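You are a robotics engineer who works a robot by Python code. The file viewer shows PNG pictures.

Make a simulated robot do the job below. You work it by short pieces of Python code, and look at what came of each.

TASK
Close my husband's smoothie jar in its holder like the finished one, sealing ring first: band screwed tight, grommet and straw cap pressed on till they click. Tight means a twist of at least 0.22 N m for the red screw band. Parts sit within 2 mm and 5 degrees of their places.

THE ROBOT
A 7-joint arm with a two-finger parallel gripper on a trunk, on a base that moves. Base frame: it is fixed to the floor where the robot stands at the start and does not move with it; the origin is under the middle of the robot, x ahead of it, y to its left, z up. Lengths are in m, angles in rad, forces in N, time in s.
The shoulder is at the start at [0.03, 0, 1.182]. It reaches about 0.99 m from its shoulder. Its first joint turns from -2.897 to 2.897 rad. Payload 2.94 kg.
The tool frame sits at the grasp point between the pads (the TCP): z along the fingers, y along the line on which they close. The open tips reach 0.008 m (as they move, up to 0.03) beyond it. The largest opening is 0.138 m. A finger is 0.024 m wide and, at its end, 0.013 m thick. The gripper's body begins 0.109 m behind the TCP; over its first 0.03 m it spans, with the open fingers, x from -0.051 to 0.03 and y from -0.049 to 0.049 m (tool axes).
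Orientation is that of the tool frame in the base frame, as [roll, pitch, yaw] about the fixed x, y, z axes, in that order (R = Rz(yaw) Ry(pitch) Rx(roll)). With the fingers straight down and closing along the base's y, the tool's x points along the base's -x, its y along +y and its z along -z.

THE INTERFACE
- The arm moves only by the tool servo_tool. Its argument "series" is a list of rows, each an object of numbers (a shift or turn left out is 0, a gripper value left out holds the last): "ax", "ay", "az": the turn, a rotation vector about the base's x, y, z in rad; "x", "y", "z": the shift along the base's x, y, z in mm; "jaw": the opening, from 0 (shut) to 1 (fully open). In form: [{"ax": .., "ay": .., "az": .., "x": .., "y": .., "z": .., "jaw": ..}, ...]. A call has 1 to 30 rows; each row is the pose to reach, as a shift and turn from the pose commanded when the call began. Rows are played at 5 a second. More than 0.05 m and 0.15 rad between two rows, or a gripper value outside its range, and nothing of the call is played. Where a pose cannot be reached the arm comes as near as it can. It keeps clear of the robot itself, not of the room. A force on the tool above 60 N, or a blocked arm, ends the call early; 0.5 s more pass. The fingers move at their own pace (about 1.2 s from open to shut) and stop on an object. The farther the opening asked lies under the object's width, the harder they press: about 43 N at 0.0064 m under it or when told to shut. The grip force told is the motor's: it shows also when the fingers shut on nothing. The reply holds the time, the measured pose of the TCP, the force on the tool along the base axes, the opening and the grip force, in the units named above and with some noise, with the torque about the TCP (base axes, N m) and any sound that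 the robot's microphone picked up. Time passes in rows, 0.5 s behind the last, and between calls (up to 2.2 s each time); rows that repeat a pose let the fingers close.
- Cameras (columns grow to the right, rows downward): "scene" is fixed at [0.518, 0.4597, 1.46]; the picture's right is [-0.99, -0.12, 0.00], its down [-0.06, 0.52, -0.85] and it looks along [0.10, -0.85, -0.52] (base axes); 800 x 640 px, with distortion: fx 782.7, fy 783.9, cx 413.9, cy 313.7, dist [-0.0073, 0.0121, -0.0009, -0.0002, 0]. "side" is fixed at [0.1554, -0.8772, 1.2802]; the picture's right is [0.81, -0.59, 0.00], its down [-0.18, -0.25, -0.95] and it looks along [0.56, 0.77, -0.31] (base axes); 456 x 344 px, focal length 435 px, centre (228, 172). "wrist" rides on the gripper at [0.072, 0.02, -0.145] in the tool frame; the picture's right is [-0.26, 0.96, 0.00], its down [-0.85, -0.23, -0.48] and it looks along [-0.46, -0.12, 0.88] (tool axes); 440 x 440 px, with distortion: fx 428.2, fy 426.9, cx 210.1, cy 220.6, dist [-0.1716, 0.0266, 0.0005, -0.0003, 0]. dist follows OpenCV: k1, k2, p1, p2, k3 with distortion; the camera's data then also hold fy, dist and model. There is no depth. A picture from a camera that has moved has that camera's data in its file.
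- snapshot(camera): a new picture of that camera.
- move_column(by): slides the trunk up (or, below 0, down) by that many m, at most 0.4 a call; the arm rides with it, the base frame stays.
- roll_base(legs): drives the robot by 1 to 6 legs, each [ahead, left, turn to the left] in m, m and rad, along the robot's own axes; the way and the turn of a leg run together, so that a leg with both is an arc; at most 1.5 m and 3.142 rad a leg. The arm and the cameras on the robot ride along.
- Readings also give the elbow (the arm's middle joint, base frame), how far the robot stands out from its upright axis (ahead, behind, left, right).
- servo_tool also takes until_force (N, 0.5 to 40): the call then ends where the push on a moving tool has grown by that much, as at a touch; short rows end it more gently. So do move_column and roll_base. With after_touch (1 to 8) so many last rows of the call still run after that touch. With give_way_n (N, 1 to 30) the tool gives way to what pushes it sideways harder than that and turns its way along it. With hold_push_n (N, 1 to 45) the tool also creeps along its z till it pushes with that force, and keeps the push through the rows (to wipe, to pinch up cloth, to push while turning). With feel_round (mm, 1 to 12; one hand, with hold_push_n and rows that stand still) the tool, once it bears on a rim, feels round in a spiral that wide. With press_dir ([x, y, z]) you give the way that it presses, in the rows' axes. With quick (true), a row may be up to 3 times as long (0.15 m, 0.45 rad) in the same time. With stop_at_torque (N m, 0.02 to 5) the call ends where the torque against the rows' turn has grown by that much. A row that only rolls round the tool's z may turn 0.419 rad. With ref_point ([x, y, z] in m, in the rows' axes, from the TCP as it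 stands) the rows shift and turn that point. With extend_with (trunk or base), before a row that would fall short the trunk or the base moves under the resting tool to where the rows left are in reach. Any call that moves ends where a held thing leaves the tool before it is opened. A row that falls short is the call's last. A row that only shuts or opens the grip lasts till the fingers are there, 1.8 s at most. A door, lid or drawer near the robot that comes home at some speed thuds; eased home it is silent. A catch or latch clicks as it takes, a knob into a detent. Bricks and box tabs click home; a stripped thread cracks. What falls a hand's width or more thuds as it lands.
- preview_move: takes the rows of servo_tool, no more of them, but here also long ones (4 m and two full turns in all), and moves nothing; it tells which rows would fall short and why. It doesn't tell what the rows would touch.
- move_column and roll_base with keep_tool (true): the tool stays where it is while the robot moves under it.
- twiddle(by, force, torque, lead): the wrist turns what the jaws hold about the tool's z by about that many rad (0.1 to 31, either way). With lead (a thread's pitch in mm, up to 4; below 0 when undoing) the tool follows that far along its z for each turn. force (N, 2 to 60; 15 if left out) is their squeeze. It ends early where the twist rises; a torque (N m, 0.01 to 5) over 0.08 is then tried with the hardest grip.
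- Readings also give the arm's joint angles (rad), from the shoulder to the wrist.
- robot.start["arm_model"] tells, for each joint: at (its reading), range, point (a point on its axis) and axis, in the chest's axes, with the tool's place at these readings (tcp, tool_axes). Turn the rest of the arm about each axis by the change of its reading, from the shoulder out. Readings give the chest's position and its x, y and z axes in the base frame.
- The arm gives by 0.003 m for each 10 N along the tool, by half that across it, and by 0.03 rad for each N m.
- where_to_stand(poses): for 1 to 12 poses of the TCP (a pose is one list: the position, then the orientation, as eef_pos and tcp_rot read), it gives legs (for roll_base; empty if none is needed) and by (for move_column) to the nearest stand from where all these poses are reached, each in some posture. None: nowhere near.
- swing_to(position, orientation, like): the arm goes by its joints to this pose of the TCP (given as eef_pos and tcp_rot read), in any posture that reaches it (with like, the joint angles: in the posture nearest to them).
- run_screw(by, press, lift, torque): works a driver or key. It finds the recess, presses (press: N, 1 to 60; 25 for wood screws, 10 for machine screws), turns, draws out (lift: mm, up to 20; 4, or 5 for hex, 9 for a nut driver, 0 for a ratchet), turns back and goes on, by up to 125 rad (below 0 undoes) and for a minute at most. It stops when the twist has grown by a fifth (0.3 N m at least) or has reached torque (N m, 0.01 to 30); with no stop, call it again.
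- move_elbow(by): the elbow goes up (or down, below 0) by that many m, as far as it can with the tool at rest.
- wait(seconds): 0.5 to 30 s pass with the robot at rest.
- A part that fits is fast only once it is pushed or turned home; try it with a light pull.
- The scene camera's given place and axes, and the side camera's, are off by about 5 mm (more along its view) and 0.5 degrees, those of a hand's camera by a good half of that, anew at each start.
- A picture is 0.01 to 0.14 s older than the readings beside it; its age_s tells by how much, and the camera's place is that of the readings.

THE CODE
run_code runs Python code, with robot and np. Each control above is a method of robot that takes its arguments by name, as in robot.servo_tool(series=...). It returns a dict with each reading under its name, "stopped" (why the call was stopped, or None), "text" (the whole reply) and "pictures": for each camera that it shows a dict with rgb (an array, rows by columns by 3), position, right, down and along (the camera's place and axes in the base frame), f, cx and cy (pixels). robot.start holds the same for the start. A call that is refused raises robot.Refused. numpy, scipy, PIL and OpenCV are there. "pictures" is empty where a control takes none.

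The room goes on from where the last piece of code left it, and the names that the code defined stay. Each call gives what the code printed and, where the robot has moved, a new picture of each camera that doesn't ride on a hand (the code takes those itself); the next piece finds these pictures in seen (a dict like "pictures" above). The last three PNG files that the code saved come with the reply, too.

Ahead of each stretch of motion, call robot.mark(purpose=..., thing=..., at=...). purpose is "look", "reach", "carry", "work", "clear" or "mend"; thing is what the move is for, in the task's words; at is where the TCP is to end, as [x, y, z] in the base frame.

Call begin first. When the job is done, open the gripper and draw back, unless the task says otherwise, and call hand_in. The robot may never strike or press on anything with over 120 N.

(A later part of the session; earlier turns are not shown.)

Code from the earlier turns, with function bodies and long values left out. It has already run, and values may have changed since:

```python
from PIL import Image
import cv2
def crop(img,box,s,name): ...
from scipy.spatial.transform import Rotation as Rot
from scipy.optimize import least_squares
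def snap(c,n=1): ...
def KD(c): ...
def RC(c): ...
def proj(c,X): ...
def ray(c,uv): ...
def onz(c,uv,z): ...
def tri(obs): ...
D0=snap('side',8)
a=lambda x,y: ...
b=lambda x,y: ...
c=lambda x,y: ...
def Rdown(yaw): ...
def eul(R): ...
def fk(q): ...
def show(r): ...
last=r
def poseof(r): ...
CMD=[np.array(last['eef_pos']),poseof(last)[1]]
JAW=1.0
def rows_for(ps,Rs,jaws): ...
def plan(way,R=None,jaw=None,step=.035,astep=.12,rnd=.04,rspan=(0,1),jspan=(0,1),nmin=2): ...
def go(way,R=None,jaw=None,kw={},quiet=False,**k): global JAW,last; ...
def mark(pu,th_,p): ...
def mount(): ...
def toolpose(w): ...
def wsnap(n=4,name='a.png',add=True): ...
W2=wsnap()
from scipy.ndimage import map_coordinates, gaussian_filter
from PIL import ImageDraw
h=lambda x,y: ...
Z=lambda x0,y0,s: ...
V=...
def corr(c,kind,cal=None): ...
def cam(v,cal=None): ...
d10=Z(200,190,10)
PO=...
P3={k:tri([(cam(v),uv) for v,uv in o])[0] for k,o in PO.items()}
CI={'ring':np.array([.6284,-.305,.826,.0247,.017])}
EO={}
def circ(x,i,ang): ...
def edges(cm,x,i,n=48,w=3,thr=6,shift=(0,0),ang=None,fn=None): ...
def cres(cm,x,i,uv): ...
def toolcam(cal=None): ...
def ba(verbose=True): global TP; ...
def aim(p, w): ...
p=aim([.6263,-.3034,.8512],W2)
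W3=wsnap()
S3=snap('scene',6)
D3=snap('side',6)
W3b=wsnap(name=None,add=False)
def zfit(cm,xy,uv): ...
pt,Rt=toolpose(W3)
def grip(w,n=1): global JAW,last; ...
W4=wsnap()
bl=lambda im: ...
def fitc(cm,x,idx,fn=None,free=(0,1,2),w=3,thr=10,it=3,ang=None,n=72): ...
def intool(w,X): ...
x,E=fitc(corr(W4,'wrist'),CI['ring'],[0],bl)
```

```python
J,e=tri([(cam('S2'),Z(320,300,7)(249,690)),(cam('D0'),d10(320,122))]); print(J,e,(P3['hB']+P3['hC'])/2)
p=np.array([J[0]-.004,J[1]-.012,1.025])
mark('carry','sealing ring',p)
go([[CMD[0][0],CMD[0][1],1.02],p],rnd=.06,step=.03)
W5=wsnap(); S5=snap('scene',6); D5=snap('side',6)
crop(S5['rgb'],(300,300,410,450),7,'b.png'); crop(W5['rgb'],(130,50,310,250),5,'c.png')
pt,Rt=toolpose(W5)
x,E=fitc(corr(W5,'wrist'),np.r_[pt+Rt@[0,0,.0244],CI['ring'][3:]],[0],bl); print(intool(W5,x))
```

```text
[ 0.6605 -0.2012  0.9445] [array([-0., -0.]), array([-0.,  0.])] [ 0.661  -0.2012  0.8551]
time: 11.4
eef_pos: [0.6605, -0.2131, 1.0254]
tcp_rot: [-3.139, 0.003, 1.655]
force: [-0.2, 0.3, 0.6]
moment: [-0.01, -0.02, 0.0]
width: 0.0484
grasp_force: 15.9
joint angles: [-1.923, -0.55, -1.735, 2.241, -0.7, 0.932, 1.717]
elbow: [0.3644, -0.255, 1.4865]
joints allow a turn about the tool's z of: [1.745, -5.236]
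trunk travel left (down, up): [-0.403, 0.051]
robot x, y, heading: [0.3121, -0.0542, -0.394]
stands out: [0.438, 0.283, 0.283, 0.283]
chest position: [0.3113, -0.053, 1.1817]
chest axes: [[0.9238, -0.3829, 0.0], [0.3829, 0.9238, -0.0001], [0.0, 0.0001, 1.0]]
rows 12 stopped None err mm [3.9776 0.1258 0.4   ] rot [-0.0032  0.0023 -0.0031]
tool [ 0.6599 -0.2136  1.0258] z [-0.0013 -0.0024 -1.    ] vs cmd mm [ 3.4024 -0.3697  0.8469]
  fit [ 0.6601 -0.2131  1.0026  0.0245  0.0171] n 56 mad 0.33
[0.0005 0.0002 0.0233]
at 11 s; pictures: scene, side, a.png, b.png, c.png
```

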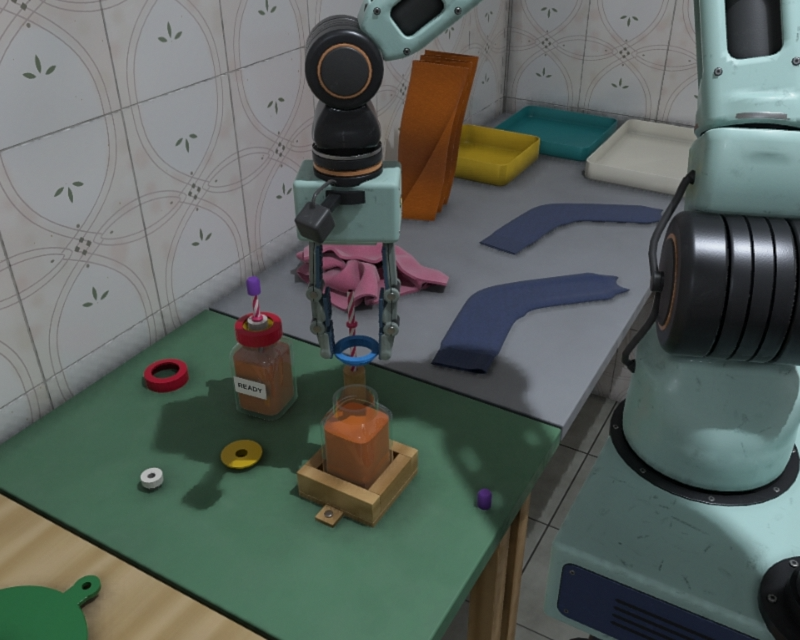

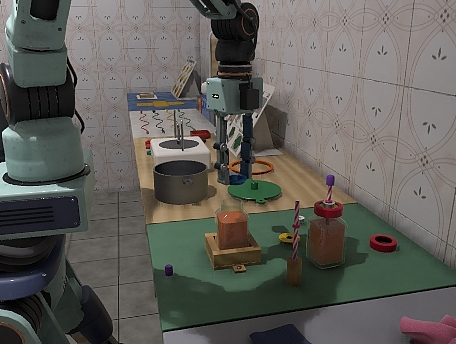

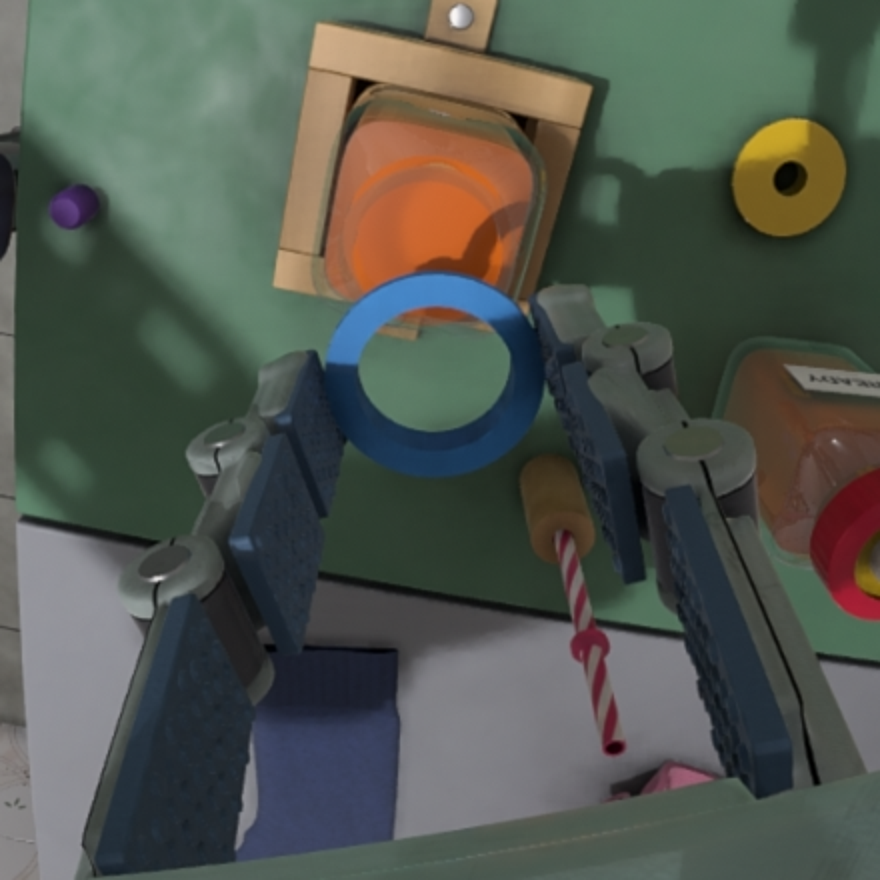

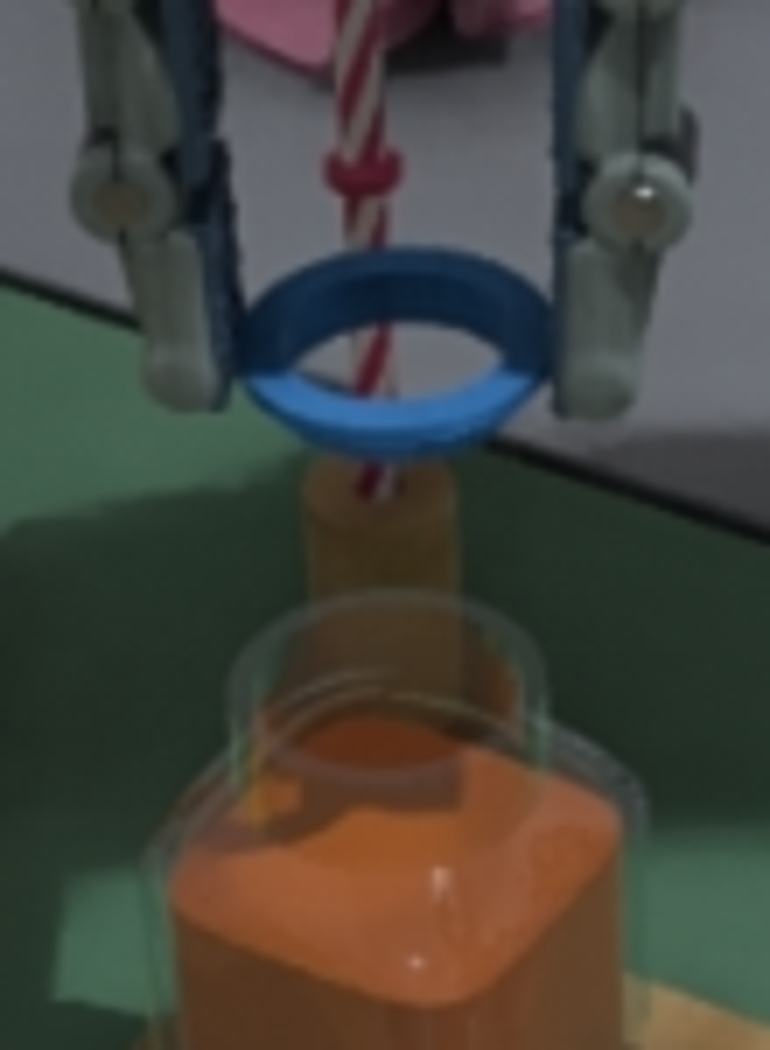

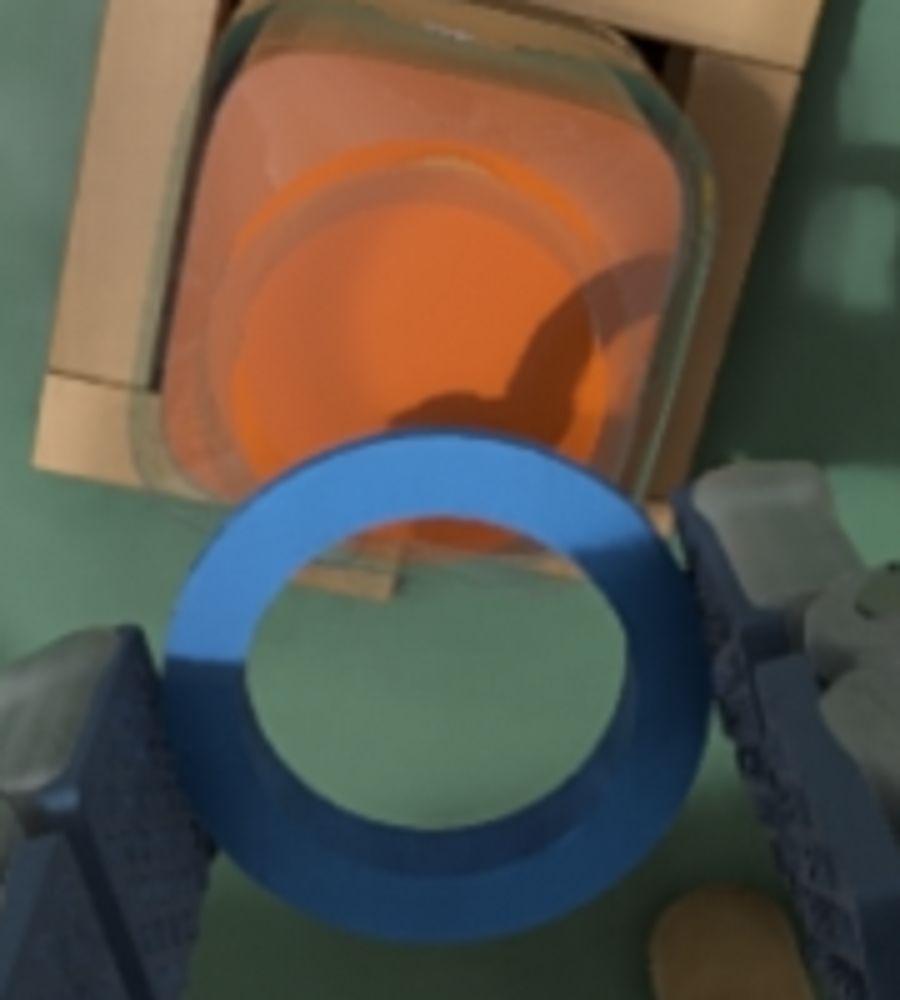

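```python
V['W5']=('wrist',W5); V['S5']=('scene',S5)
PO['hA']+= [('W3',h(171,70)),('W5',Z(130,50,5)(33,466))]; PO['hB']+=[('W3',h(743,198))]; PO['screw']+=[('W3',h(444,172))]
PO['hC']+=[('W5',h(316,23))]; PO['cap']+=[('W5',h(68,212))]; PO['disc']+=[('W5',h(790,178))]
PO['bead']+=[('W5',h(590,645))]; PO['strawtop']+=[('W5',h(614,747))]; PO['tc']+=[('W5',h(17,514))]
def enh(w,box,s,name,fn=None,over=None):
    im=w['f32'][box[1]:box[3],box[0]:box[2]]
    if fn is not None:
        g=fn(im); lo,hi=np.percentile(g,[1,90]); im=np.repeat(((g-lo)/(hi-lo)*255)[...,None],3,2)
    else: im=(im-np.percentile(im,.5))/(np.percentile(im,99.5)-np.percentile(im,.5))*255
    I=Image.fromarray(np.clip(im,0,255).astype(np.uint8)); I=I.resize((I.width*s,I.height*s),Image.BICUBIC); d=ImageDraw.Draw(I)
    for uv in (over or []):
        for u,v in uv:
            x,y=(u+.5-box[0])*s,(v+.5-box[1])*s; d.ellipse([x-1.5,y-1.5,x+1.5,y+1.5],fill=(0,255,255))
    I.save(name)
A=np.linspace(0,2*np.pi,36,endpoint=False)
ye=lambda im:im[...,0]-im[...,2]
CI['disc']=np.r_[P3['disc'],.024,.007]
for v in ('W5','S0','D0'):
    x,E=fitc(cam(v),CI['disc'],[0,1],ye,free=(0,1,3,4))
    for i in E: EO[(v,'disc',i)]=E[i]
ba(False)
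rim=np.array([.6605,-.2012,.9445,.0245,.021])
x,E=fitc(cam('W5'),rim,[1],lambda im:im[...,2]/(im[...,0]+1)*200,free=(0,1,4),thr=4); Erim=E
enh(W5,(160,70,270,180),9,'a.png',lambda im:np.minimum(im[...,2]/(im[...,0]+1),.6),[proj(cam('W5'),circ(x,i,A)) for i in (0,1)])
enh(S5,(325,375,390,425),16,'b.png',None,[proj(cam('S5'),circ(x,i,A)) for i in (0,1)])
enh(D0,(212,188,252,218),24,'c.png',None,[proj(cam('D0'),circ(x,i,A)) for i in (0,1)])
```

```text
fit [ 0.8085 -0.2261  0.8308  0.0244  0.007 ] n 144 mad 0.10
  fit [ 0.8082 -0.2249  0.8308  0.0246  0.0069] n 144 mad 0.11
  fit [ 0.8067 -0.2278  0.8308  0.0248  0.007 ] n 130 mad 0.12
scene [-0.0038 -0.0054  0.0008  0.0039 -0.0026 -0.002 ] sd [0.0024 0.0026 0.0014 0.0024 0.0024 0.0015]
side [-0.0013 -0.0021  0.0042  0.001  -0.0056 -0.0034] sd [0.0018 0.0025 0.0019 0.0027 0.002  0.0028]
wrist [-0.0027 -0.0014 -0.0026 -0.0003 -0.0028 -0.0019] sd [0.0003 0.0005 0.0011 0.0005 0.0007 0.0006]
hA [ 0.596  -0.2284  0.8536]
hB [ 0.6879 -0.2668  0.854 ]
hC [ 0.6346 -0.1371  0.854 ]
screw [ 0.6368 -0.259   0.8259]
stand [ 0.6935 -0.3569  0.8683]
bead [ 0.6937 -0.3564  0.9377]
strawtop [ 0.6935 -0.3564  0.9866]
cap [ 0.5166 -0.1858  0.8364]
disc [ 0.8087 -0.2262  0.8294]
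tc [ 0.4238 -0.3305  0.8156]
tb [ 0.9692 -0.5607  0.8168]
band [ 0.9588 -0.3699  0.8364]
grom [ 0.8981 -0.1721  0.8345]
fcap [ 0.8063 -0.3338  1.0084]
fband [ 0.8066 -0.3339  0.9448]
fbead [ 0.8072 -0.3346  0.9528]
ring [ 0.6268 -0.3029  0.8282  0.0245  0.0171] sd [0.0002 0.0002 0.0011 0.     0.    ]
disc [ 0.8091 -0.2269  0.828   0.0246  0.007 ] sd [0.0003 0.0003 0.0013 0.0001 0.0001]
tip [0.0117 0.0002 0.0282 0.0082]
  fit [ 0.6612 -0.202   0.9445  0.0245  0.0205] n 60 mad 0.32
at 11 s; pictures: a.png, b.png, c.png
```

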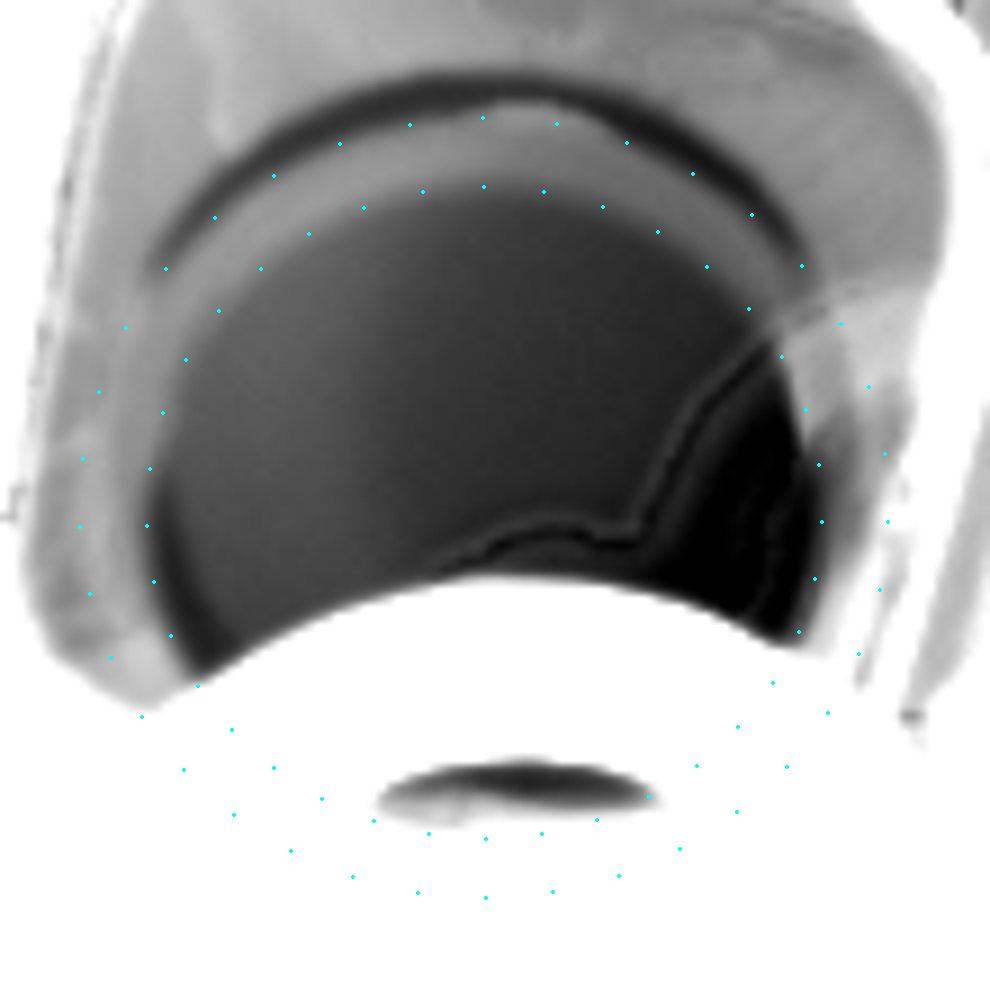

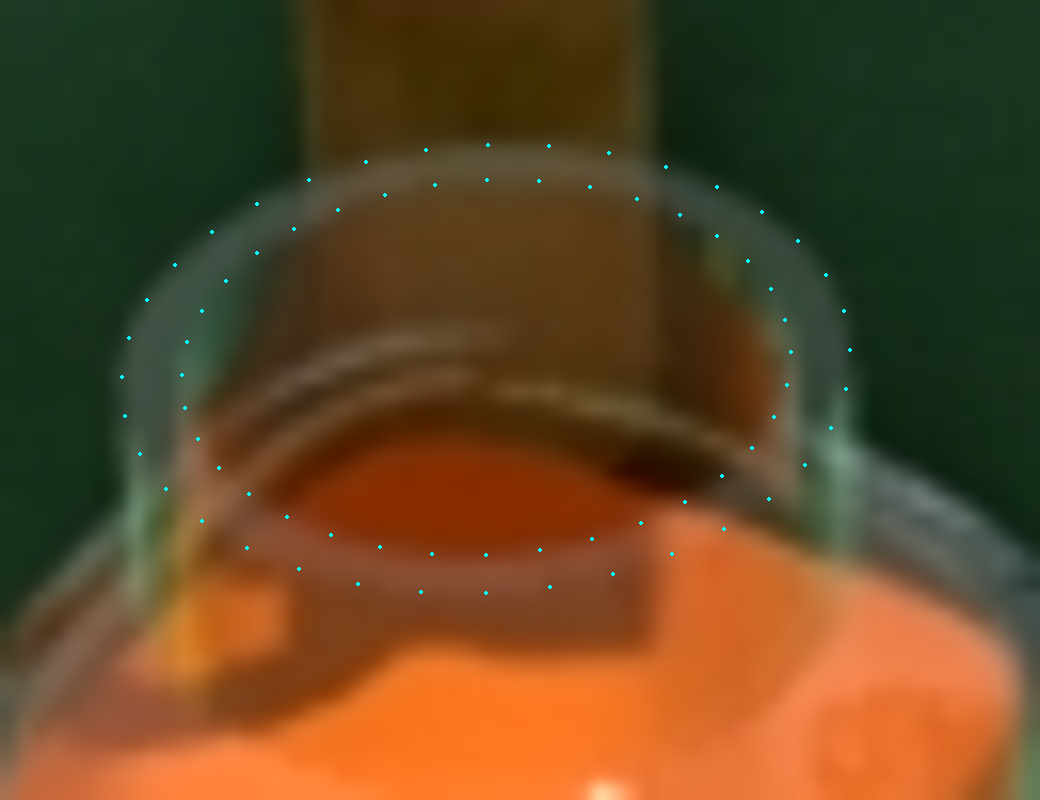

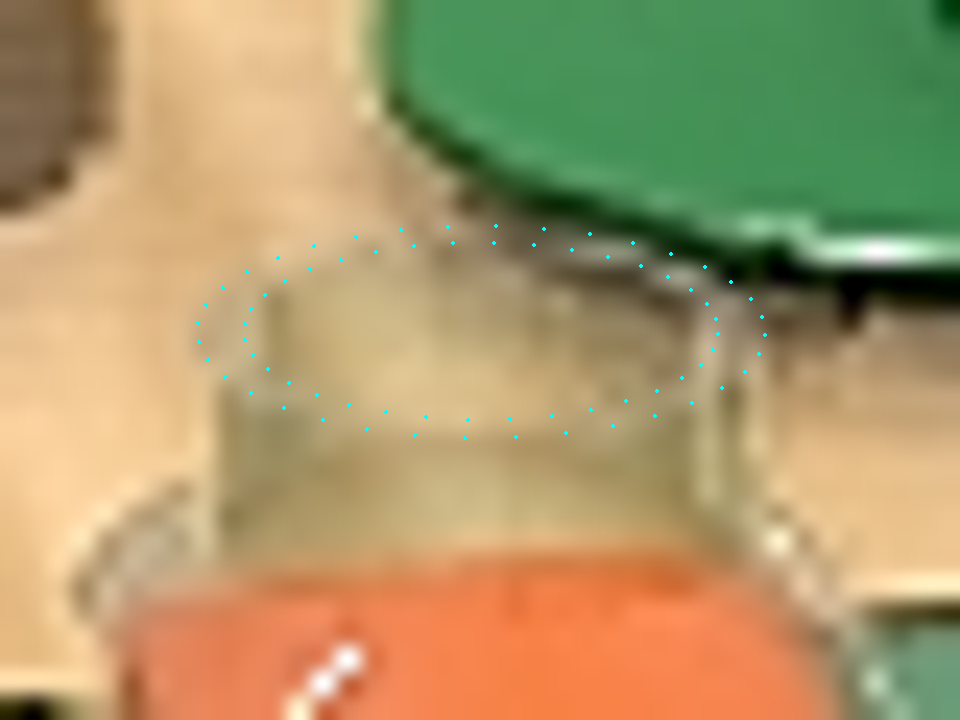

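```python
J=np.array([.6612,-.2020,.9445])
p=aim([J[0],J[1],.983],W5)
mark('carry','sealing ring',[J[0],J[1],.972])
go([p+[0,0,.015],p],step=.018)
W6=wsnap(); S6=snap('scene',4)
pt,Rt=toolpose(W6)
x,E=fitc(corr(W6,'wrist'),np.r_[pt+Rt@[0,0,.0244],CI['ring'][3:]],[0],bl); print(intool(W6,x))
x2,E=fitc(corr(S6,'scene'),x,[0],bl,free=(0,1))
crop(S6['rgb'],(310,340,410,440),8,'b.png')
```

```text
time: 12.7
eef_pos: [0.6582, -0.2007, 0.9812]
tcp_rot: [-3.141, 0.003, 1.656]
force: [1.4, -0.4, 0.0]
moment: [0.0, 0.03, 0.01]
width: 0.0484
grasp_force: 16.1
joint angles: [-2.065, -0.585, -1.887, 2.3, -0.801, 0.819, 1.829]
elbow: [0.3932, -0.2661, 1.4767]
joints allow a turn about the tool's z of: [1.571, -5.236]
trunk travel left (down, up): [-0.403, 0.051]
robot x, y, heading: [0.3121, -0.0542, -0.394]
stands out: [0.431, 0.283, 0.283, 0.283]
chest position: [0.3113, -0.053, 1.1817]
chest axes: [[0.9238, -0.3828, 0.0001], [0.3828, 0.9238, 0.0], [0.0, 0.0001, 1.0]]
rows 4 stopped None err mm [ 0.4024  0.9303 -0.9531] rot [-0.003   0.0003 -0.0021]
tool [ 0.6574 -0.2004  0.9833] z [ 0.0004 -0.0013 -1.    ] vs cmd mm [-0.4158  1.2158  1.1212]
  fit [ 0.6575 -0.2004  0.9588  0.0245  0.0171] n 58 mad 0.28
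[0.0001 0.0001 0.0244]
  fit [ 0.658  -0.1997  0.9588  0.0245  0.0171] n 41 mad 0.21
at 13 s; pictures: scene, side, a.png, b.png
```

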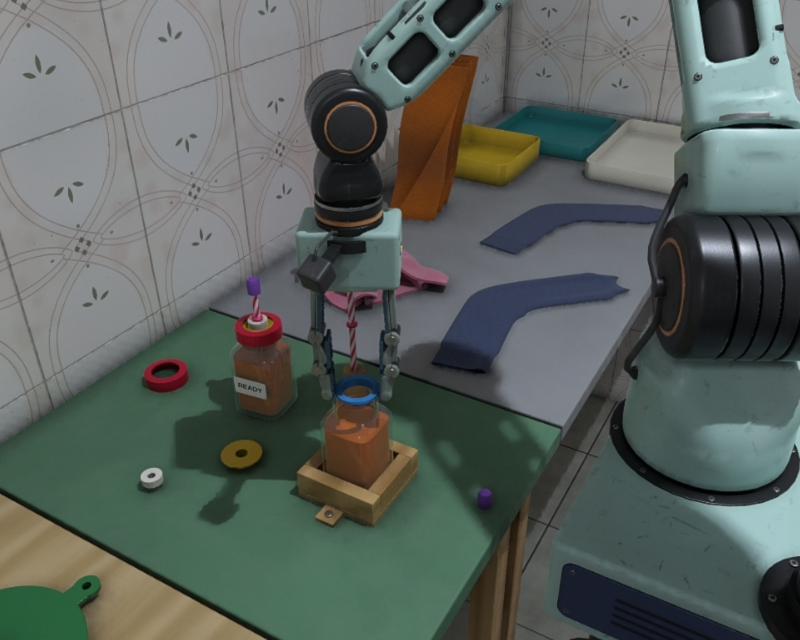

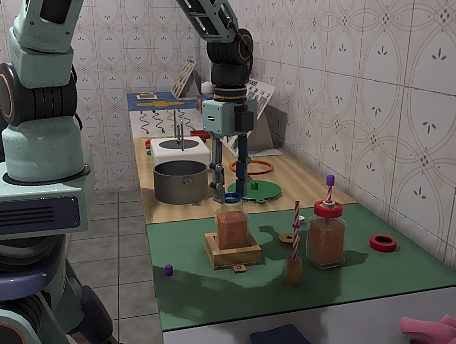

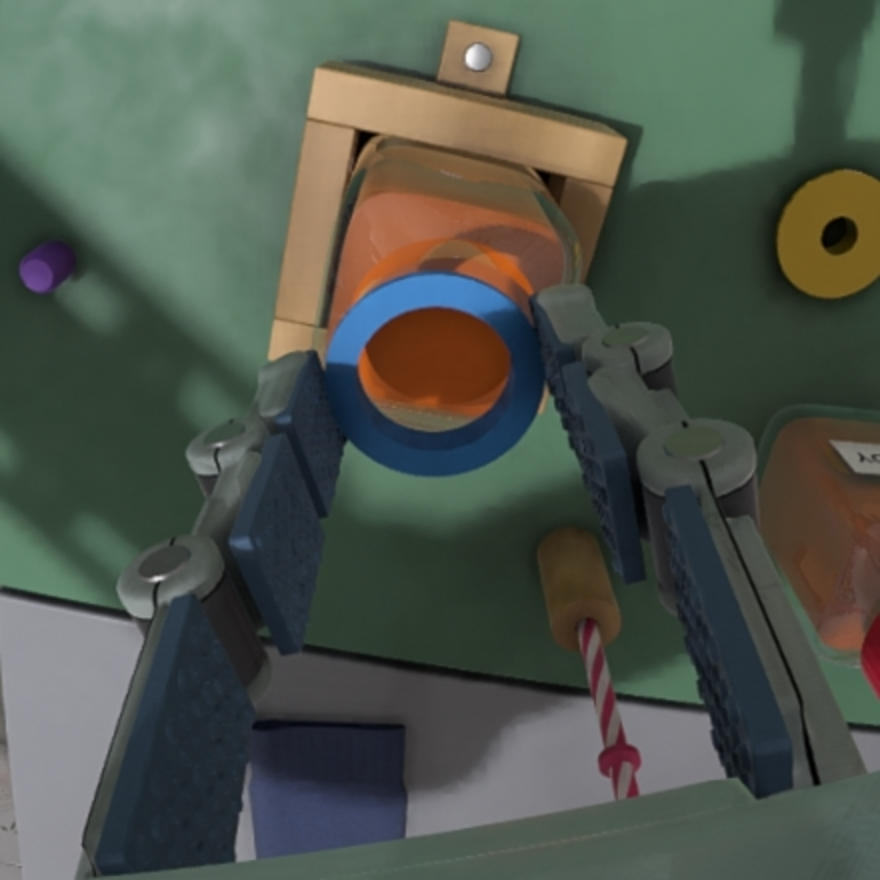

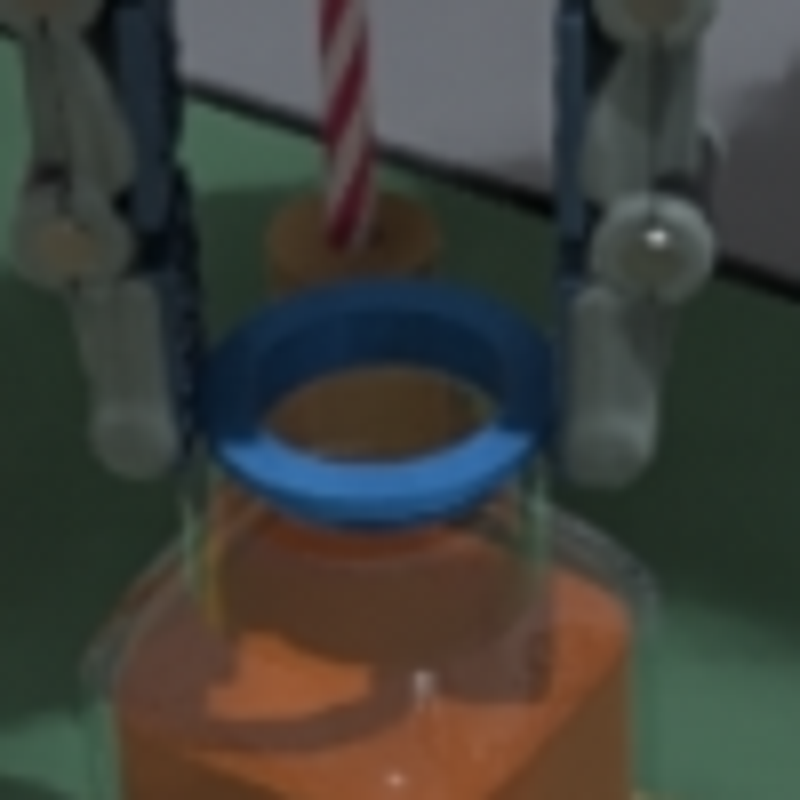

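```python
def here():
    return toolpose(robot.snapshot(camera='wrist')['pictures']['wrist'])
print(here()[0])
p=CMD[0]+np.array([J[0]-.0003,J[1]-.0003,.981])-here()[0]
go([p],quiet=True); print(last['time'],here()[0],here()[1][:,2],CMD[0],last['force'])
```

```text
[ 0.6574 -0.2004  0.9833]
rows 2 stopped None err mm [0.5842 0.7158 0.5212] rot [-0.0042  0.0022 -0.0021]
13.4 [ 0.6621 -0.2037  0.9798] [-0.002  -0.0027 -1.    ] [ 0.6613 -0.2035  0.9799] [-0.4, -0.5, 0.5]
at 13 s; pictures: scene, side
```

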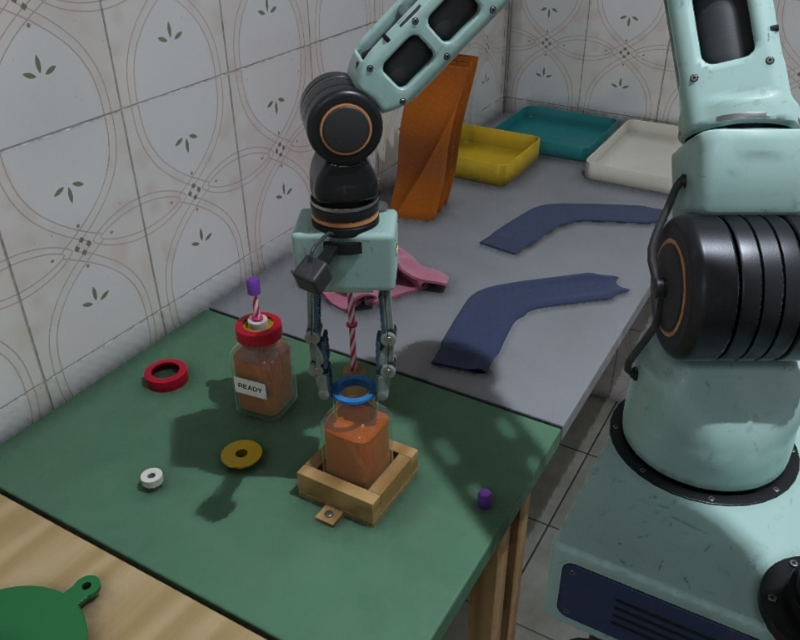

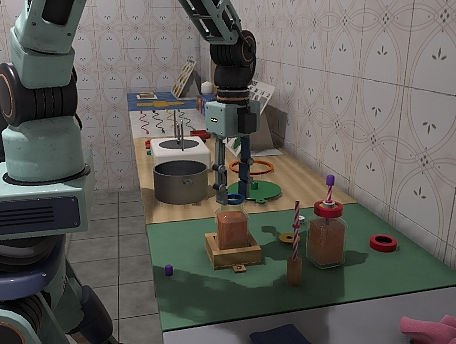

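```python
def steps(ps,R=None,jaw=None,**kw):
    global last,JAW
    R=CMD[1] if R is None else R
    ps=[np.array(p,float) for p in ps]
    last=robot.servo_tool(series=rows_for(ps,[R]*len(ps),[jaw]*len(ps)),**kw)
    if jaw is not None: JAW=jaw
    if last['stopped'] or 'hold_push_n' in kw or 'give_way_n' in kw: CMD[0],CMD[1]=here()
    else: CMD[0],CMD[1]=ps[-1],R
    brief(); return last
def brief():
    skip=('elbow','trunk','robot x','stands','chest','tcp_rot','eef_pos')
    print('\n'.join(l for l in last['text'].split('\n') if not l.startswith(skip)))
    p,R=here(); print('stopped',last['stopped'],'| tool',p,'z',R[:,2],'yaw %.1f'%np.degrees(np.arctan2(-R[1,0],-R[0,0])),'cmd',CMD[0])
steps([[.6611,-.2019,z] for z in (.980,.979,.9775,.976,.9745,.973,.9715,.970)],until_force=4)
W7=wsnap(add=False); S7=snap('scene',4); crop(S7['rgb'],(310,340,410,440),8,'b.png')
pt,Rt=toolpose(W7)
x,E=fitc(corr(W7,'wrist'),np.r_[pt+Rt@[0,0,.0244],CI['ring'][3:]],[0],bl); print(intool(W7,x))
```

```text
time: 14.7
force: [-0.2, 0.3, -0.1]
moment: [0.02, 0.01, -0.01]
width: 0.0484
grasp_force: 15.6
joint angles: [-2.089, -0.595, -1.909, 2.29, -0.813, 0.817, 1.838]
joints allow a turn about the tool's z of: [1.571, -5.236]
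stopped in row 4: the force on the tool changed by as much as was asked; the commanded pose now lies on the row's line, as far along as the tool got
stopped stopped in row 4: the force on the tool changed by as much as was asked; the commanded pose now lies on the row's line, as far along as the tool got | tool [ 0.6605 -0.2025  0.9801] z [-0.0013 -0.0032 -1.    ] yaw -85.2 cmd [ 0.6605 -0.2025  0.9801]
tool [ 0.6605 -0.2025  0.9801] z [-0.0013 -0.0032 -1.    ] vs cmd mm [0. 0. 0.]
  fit [ 0.6605 -0.2025  0.9558  0.0245  0.0171] n 58 mad 0.31
[0.0001 0.0001 0.0243]
at 15 s; pictures: scene, side, a.png, b.png
```

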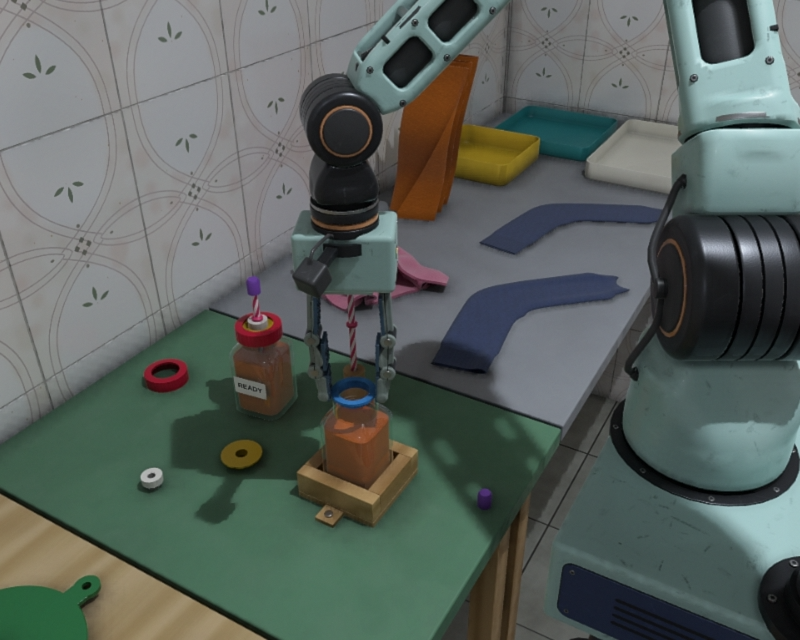

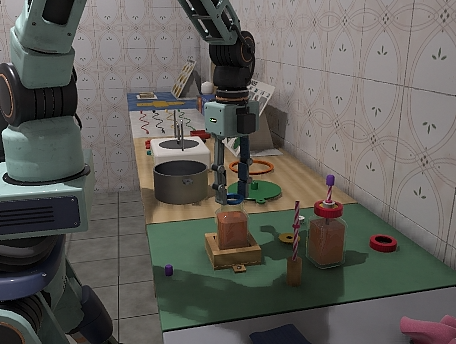

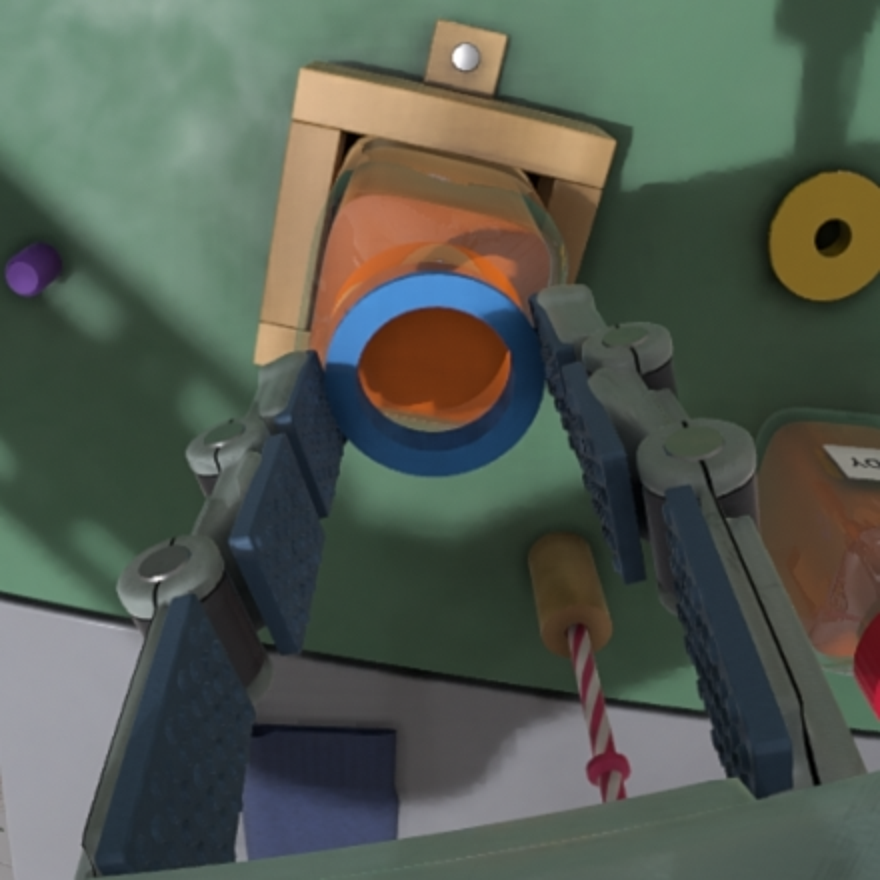

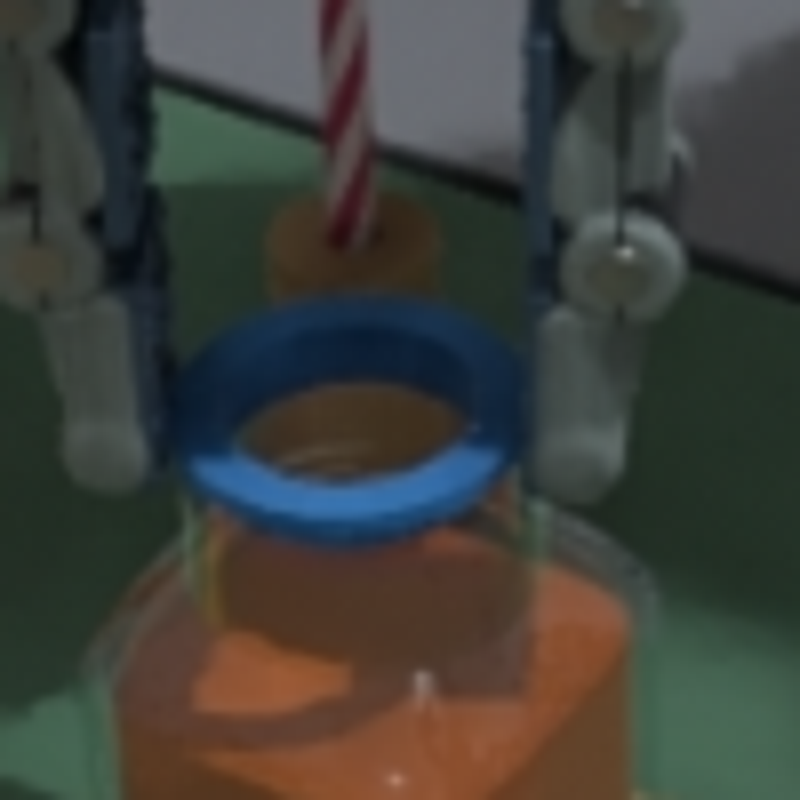

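```python
S7=snap('scene',10); D7=snap('side',10); W7=snap('wrist',8)
gr=lambda im:im.mean(2)
print('rim S5'); xr,E=fitc(cam('S5'),np.r_[J,.0245,.0205],[0],gr,free=(0,1,3),w=1.2,thr=2,ang=np.arange(175,385,4))
print('ring S7'); xs,E=fitc(corr(S7,'scene'),x,[0],bl,free=(0,1,3),ang=np.arange(205,360,4))
print('ring S0'); _=fitc(cam('S0'),CI['ring'],[0],bl,free=(0,1,3),ang=np.arange(180,320,4))
rim=np.r_[J,.0245,.0205]
enh(W7,(150,110,290,250),7,'a.png',lambda im:np.minimum(im[...,2]/(im[...,0]+1),.6),[proj(corr(W7,'wrist'),circ(rim,i,A)) for i in (0,1)])
enh(S7,(325,370,390,425),16,'b.png',None,[proj(cam('S5'),circ(x,i,A)) for i in (0,1)])
enh(D7,(212,185,252,218),24,'c.png',None,[proj(cam('D0'),circ(x,i,A)) for i in (0,)]+[proj(cam('D0'),circ(rim-[0,0,.012,0,0],0,A))])
```

```text
rim S5
  fit [ 0.6612 -0.2018  0.9445  0.0247  0.0205] n 53 mad 0.10
ring S7
  fit [ 0.6621 -0.2011  0.9558  0.0235  0.0171] n 35 mad 0.02
ring S0
  fit [ 0.6273 -0.3035  0.8282  0.0243  0.0171] n 35 mad 0.08
at 15 s; pictures: a.png, b.png, c.png
```

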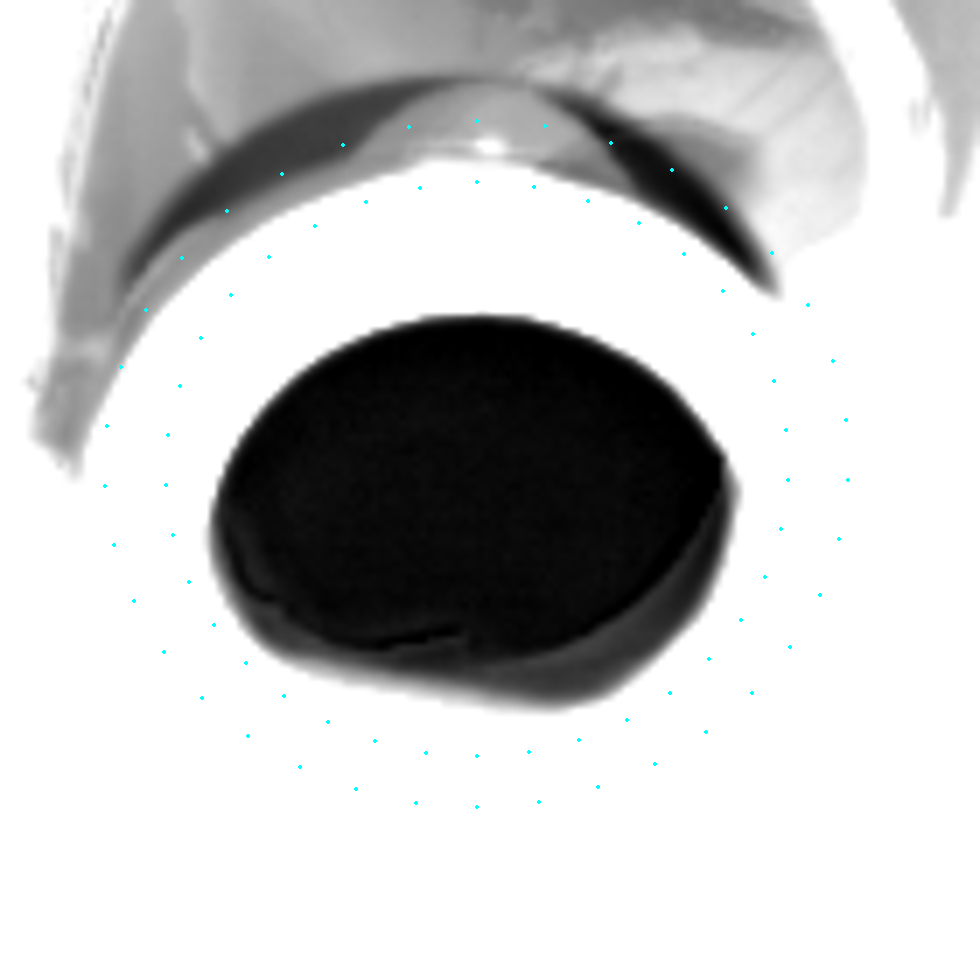

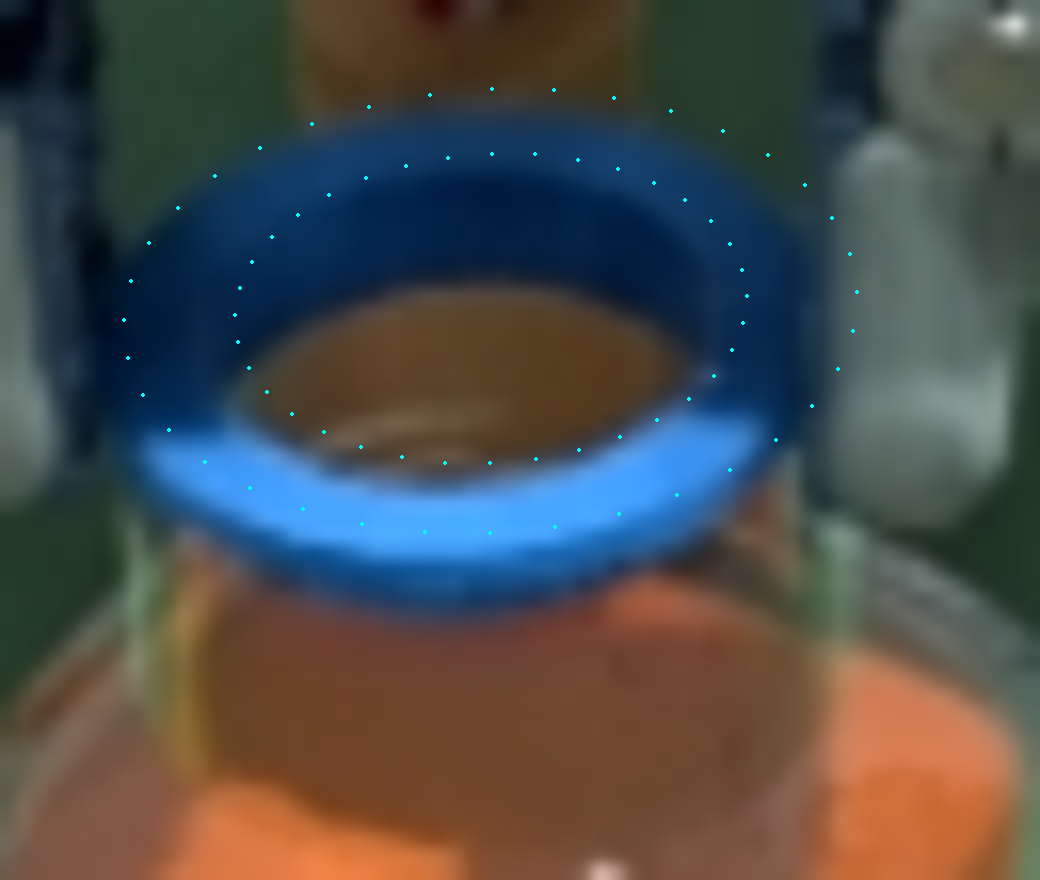

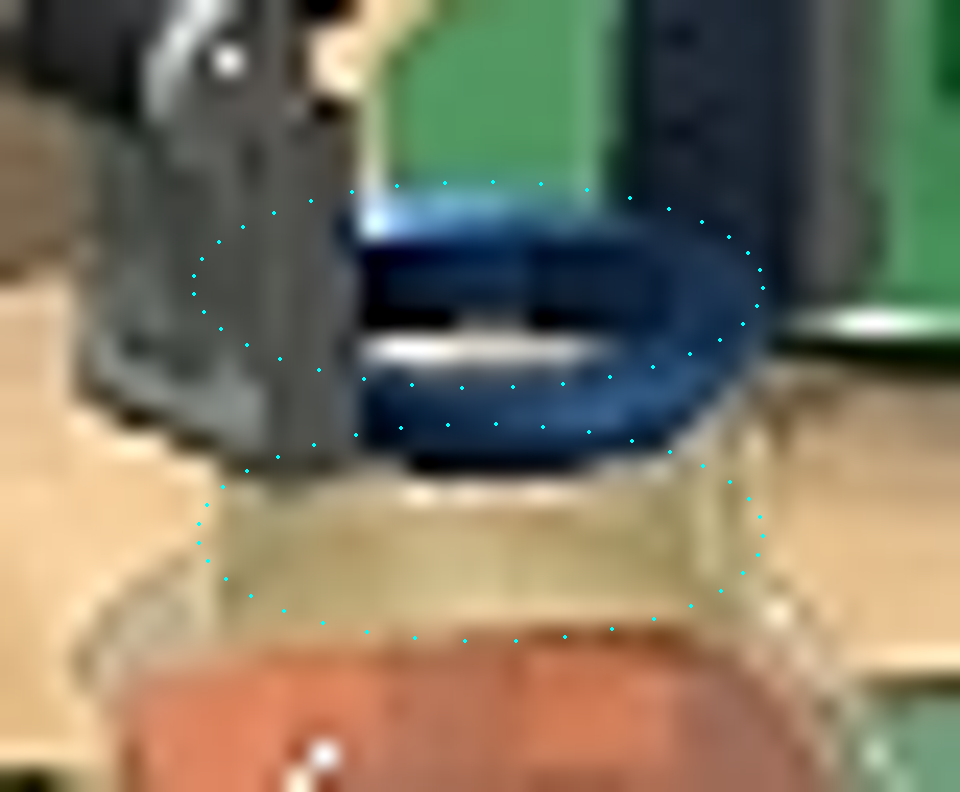

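```python
# straight edges as landmarks
def ledges(cm,A_,B_,n=30,w=3,thr=8,fn=None,lo=.04,hi=.96):
    s_=np.linspace(lo,hi,n)[:,None]; X=A_+(B_-A_)*s_; ok=((X-cm['position'])@cm['along'])/np.linalg.norm(X-cm['position'],axis=1)>.75
    X=X[ok]
    if len(X)==0: return np.zeros((0,2))
    uv=proj(cm,X); t=proj(cm,X+(B_-A_)*1e-3)-uv; nn=np.c_[t[:,1],-t[:,0]]; nn/=np.linalg.norm(nn,axis=1)[:,None]
    im=cm['f32'] if fn is None else fn(cm['f32'])[...,None]; im=gaussian_filter(im,(.6,.6,0)); s=np.arange(-w-1,w+1.01,.1); out=[]
    for p,q in zip(uv,nn):
        if not(5<p[0]<im.shape[1]-6 and 5<p[1]<im.shape[0]-6): continue
        pr=np.array([map_coordinates(im[...,k],[p[1]+s*q[1],p[0]+s*q[0]],order=1) for k in range(im.shape[2])])
        g=gaussian_filter(np.linalg.norm(pr[:,14:]-pr[:,:-14],axis=0),2); j=g.argmax()
        if 2<j<len(g)-3 and g[j]>thr: out.append(p+s[7:-7][j]*q)
    return np.array(out).reshape(-1,2)
# ortho patches: match a horizontal patch round X between two views
def ortho(cm,X,half=.012,res=.0003):
    g=np.arange(-half,half+1e-9,res); xx,yy=np.meshgrid(g,g); P=np.c_[X[0]+xx.ravel(),X[1]+yy.ravel(),np.full(xx.size,X[2])]
    uv=proj(cm,P); im=cm['f32']
    o=np.stack([map_coordinates(im[...,k],[uv[:,1],uv[:,0]],order=1,mode='nearest').reshape(xx.shape) for k in range(3)],2)
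    return o
def chroma(o): return (o/(o.sum(2,keepdims=True)+30)).astype(np.float32)
def match(ref,cm,X,half=.009,srch=.005,res=.0003):
    X=np.array(X[:3]); u=proj(cm,X)[0]; H,W_=cm['f32'].shape[:2]
    if not(8<u[0]<W_-8 and 8<u[1]<H-8) or (X-cm['position'])@cm['along']/np.linalg.norm(X-cm['position'])<.75: return None,0
    T=chroma(ortho(ref,X,half,res)); I=chroma(ortho(cm,X,half+round(srch/res)*res,res)); m=cv2.matchTemplate(I,T,cv2.TM_CCOEFF_NORMED); i,j=np.unravel_index(m.argmax(),m.shape)
    if not(0<i<m.shape[0]-1 and 0<j<m.shape[1]-1): return None,0
    pk=lambda a_,b_,c_:(a_-c_)/(2*(a_-2*b_+c_))
    d=np.array([j+pk(*m[i,j-1:j+2])-(m.shape[1]-1)/2,i+pk(*m[i-1:i+2,j])-(m.shape[0]-1)/2,0])*res
    return proj(cm,X+d)[0],m.max()
REF=cam('W5'); zh=.854
LM={'hC':(onz(REF,h(316,23),zh),.009),'hD':(onz(REF,h(593,85),zh),.009),'hA':(onz(REF,h(273,286),zh),.009),'tab':(onz(REF,h(460,22),.823),.006),'disc':(onz(REF,h(790,178),.8282),.012),'discL':(onz(REF,h(748,178),.8282),.021),'cap':(onz(REF,h(74,207),.828),.012),'stand':(onz(REF,h(560,535),.868),.012)}
def locate(w,keys=None,thr=.85,extra=None):
    cm=corr(w,'wrist'); obs=[]
    for k in (keys or LM):
        uv,sc=match(REF,cm,LM[k][0],LM[k][1])
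        if sc>thr: obs.append((k,LM[k][0],uv))
    pt,Rt=toolpose(w)
    def mk(x):
        Q=Rot.from_rotvec(x[3:]).as_matrix(); d=dict(cm); d['position']=pt+x[:3]+Q@(cm['position']-pt); d['right'],d['down'],d['along']=RC(cm)@Q.T; return d
    def f(x):
        d=mk(x); return np.concatenate([(proj(d,X)[0]-uv)/.3 for k,X,uv in obs]+[x[:3]/.001,x[3:]/.002]+([extra(d)] if extra else []))
    s=least_squares(f,np.zeros(6),loss='soft_l1',f_scale=1.5,x_scale=1e-3); d=mk(s.x)
    print('  locate',s.x,{k:(proj(d,X)[0]-uv).round(1).tolist() for k,X,uv in obs}); d['tool']=(pt+s.x[:3],Rot.from_rotvec(s.x[3:]).as_matrix()@Rt); return d
for w in (W6,W7):
    d=locate(w); print('ring at',d['tool'][0]+d['tool'][1]@[.0001,.0001,.0244])
for s_,x0 in ((S5,[.660,-.2135,1.001]),(S6,[.658,-.2004,.958]),(S7,[.6625,-.2019,.9545])):
    fitc(corr(s_,'scene'),np.r_[x0,.0243,.0171],[0],bl,free=(0,2),ang=np.arange(220,345,3),w=2)
    fitc(corr(s_,'scene'),np.r_[x0,.0243,.0173],[1],bl,free=(0,2),ang=np.arange(55,150,3),w=2)
```

```text
locate [ 0.0005 -0.0015 -0.001   0.0049 -0.0012  0.001 ] {'hC': [-0.1, 0.4], 'hD': [0.3, 0.5], 'hA': [-0.2, 2.8], 'tab': [-0.2, -0.5], 'disc': [0.0, -0.1], 'discL': [0.1, -0.0], 'cap': [0.2, -0.4], 'stand': [-0.1, -0.8]}
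ring at [ 0.658  -0.2017  0.9579]
  locate [ 0.0018 -0.0005 -0.0012  0.0086 -0.0015  0.0024] {'hC': [-0.2, 0.3], 'hD': [0.1, 0.5], 'hA': [0.2, 0.9], 'tab': [-0.1, -0.4], 'disc': [0.1, -0.1], 'discL': [0.1, -0.1], 'cap': [0.1, -0.3], 'stand': [-0.1, -0.5]}
ring at [ 0.6624 -0.2028  0.9545]
  fit [ 0.6593 -0.2135  1.0012  0.0243  0.0171] n 42 mad 0.10
  fit [ 0.6595 -0.2135  1.0017  0.0243  0.0173] n 32 mad 0.00
  fit [ 0.658  -0.2004  0.9587  0.0243  0.0171] n 42 mad 0.09
  fit [ 0.6585 -0.2004  0.959   0.0243  0.0173] n 32 mad 0.01
  fit [ 0.6624 -0.2019  0.9545  0.0243  0.0171] n 42 mad 0.10
  fit [ 0.6629 -0.2019  0.9544  0.0243  0.0173] n 32 mad 0.09
at 15 s; pictures: none, as the robot has not moved
```

```python
c0=CMD[0].copy()
steps([c0+[-.0012,.0003,dz] for dz in (.0003,0,-.001,-.0025,-.004,-.0055,-.007,-.0085,-.010)],until_force=4)
W8=wsnap(add=False); S8=snap('scene',8); crop(S8['rgb'],(310,340,410,440),8,'b.png')
d=locate(W8); x0=d['tool'][0]+d['tool'][1]@[.0001,.0001,.0244]; print('ring at',x0)
_=fitc(corr(S8,'scene'),np.r_[x0,.0243,.0171],[0],bl,free=(0,2),ang=np.arange(220,345,3),w=2)
```

```text
time: 16.7
force: [-0.8, 0.1, 0.8]
moment: [-0.02, -0.02, -0.05]
width: 0.0484
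grasp_force: 16.6
joint angles: [-2.094, -0.599, -1.922, 2.297, -0.826, 0.806, 1.845]
joints allow a turn about the tool's z of: [1.571, -5.236]
stopped in row 7: the force on the tool changed by as much as was asked; the commanded pose now lies on the row's line, as far along as the tool got
stopped stopped in row 7: the force on the tool changed by as much as was asked; the commanded pose now lies on the row's line, as far along as the tool got | tool [ 0.6603 -0.2018  0.9744] z [-0.0008 -0.0015 -1.    ] yaw -85.2 cmd [ 0.6603 -0.2018  0.9744]
tool [ 0.6603 -0.2018  0.9744] z [-0.0008 -0.0015 -1.    ] vs cmd mm [0. 0. 0.]
  locate [ 0.0004 -0.0013  0.0003  0.0061 -0.0021  0.001 ] {'hC': [-0.2, 0.3], 'hD': [0.2, 0.5], 'hA': [-0.0, 2.9], 'tab': [-0.1, -0.5], 'disc': [0.1, -0.1], 'discL': [0.2, -0.0], 'cap': [0.1, -0.4], 'stand': [-0.1, -0.7]}
ring at [ 0.6609 -0.2029  0.9503]
  fit [ 0.6611 -0.2029  0.9498  0.0243  0.0171] n 42 mad 0.10
at 17 s; pictures: scene, side, a.png, b.png
```

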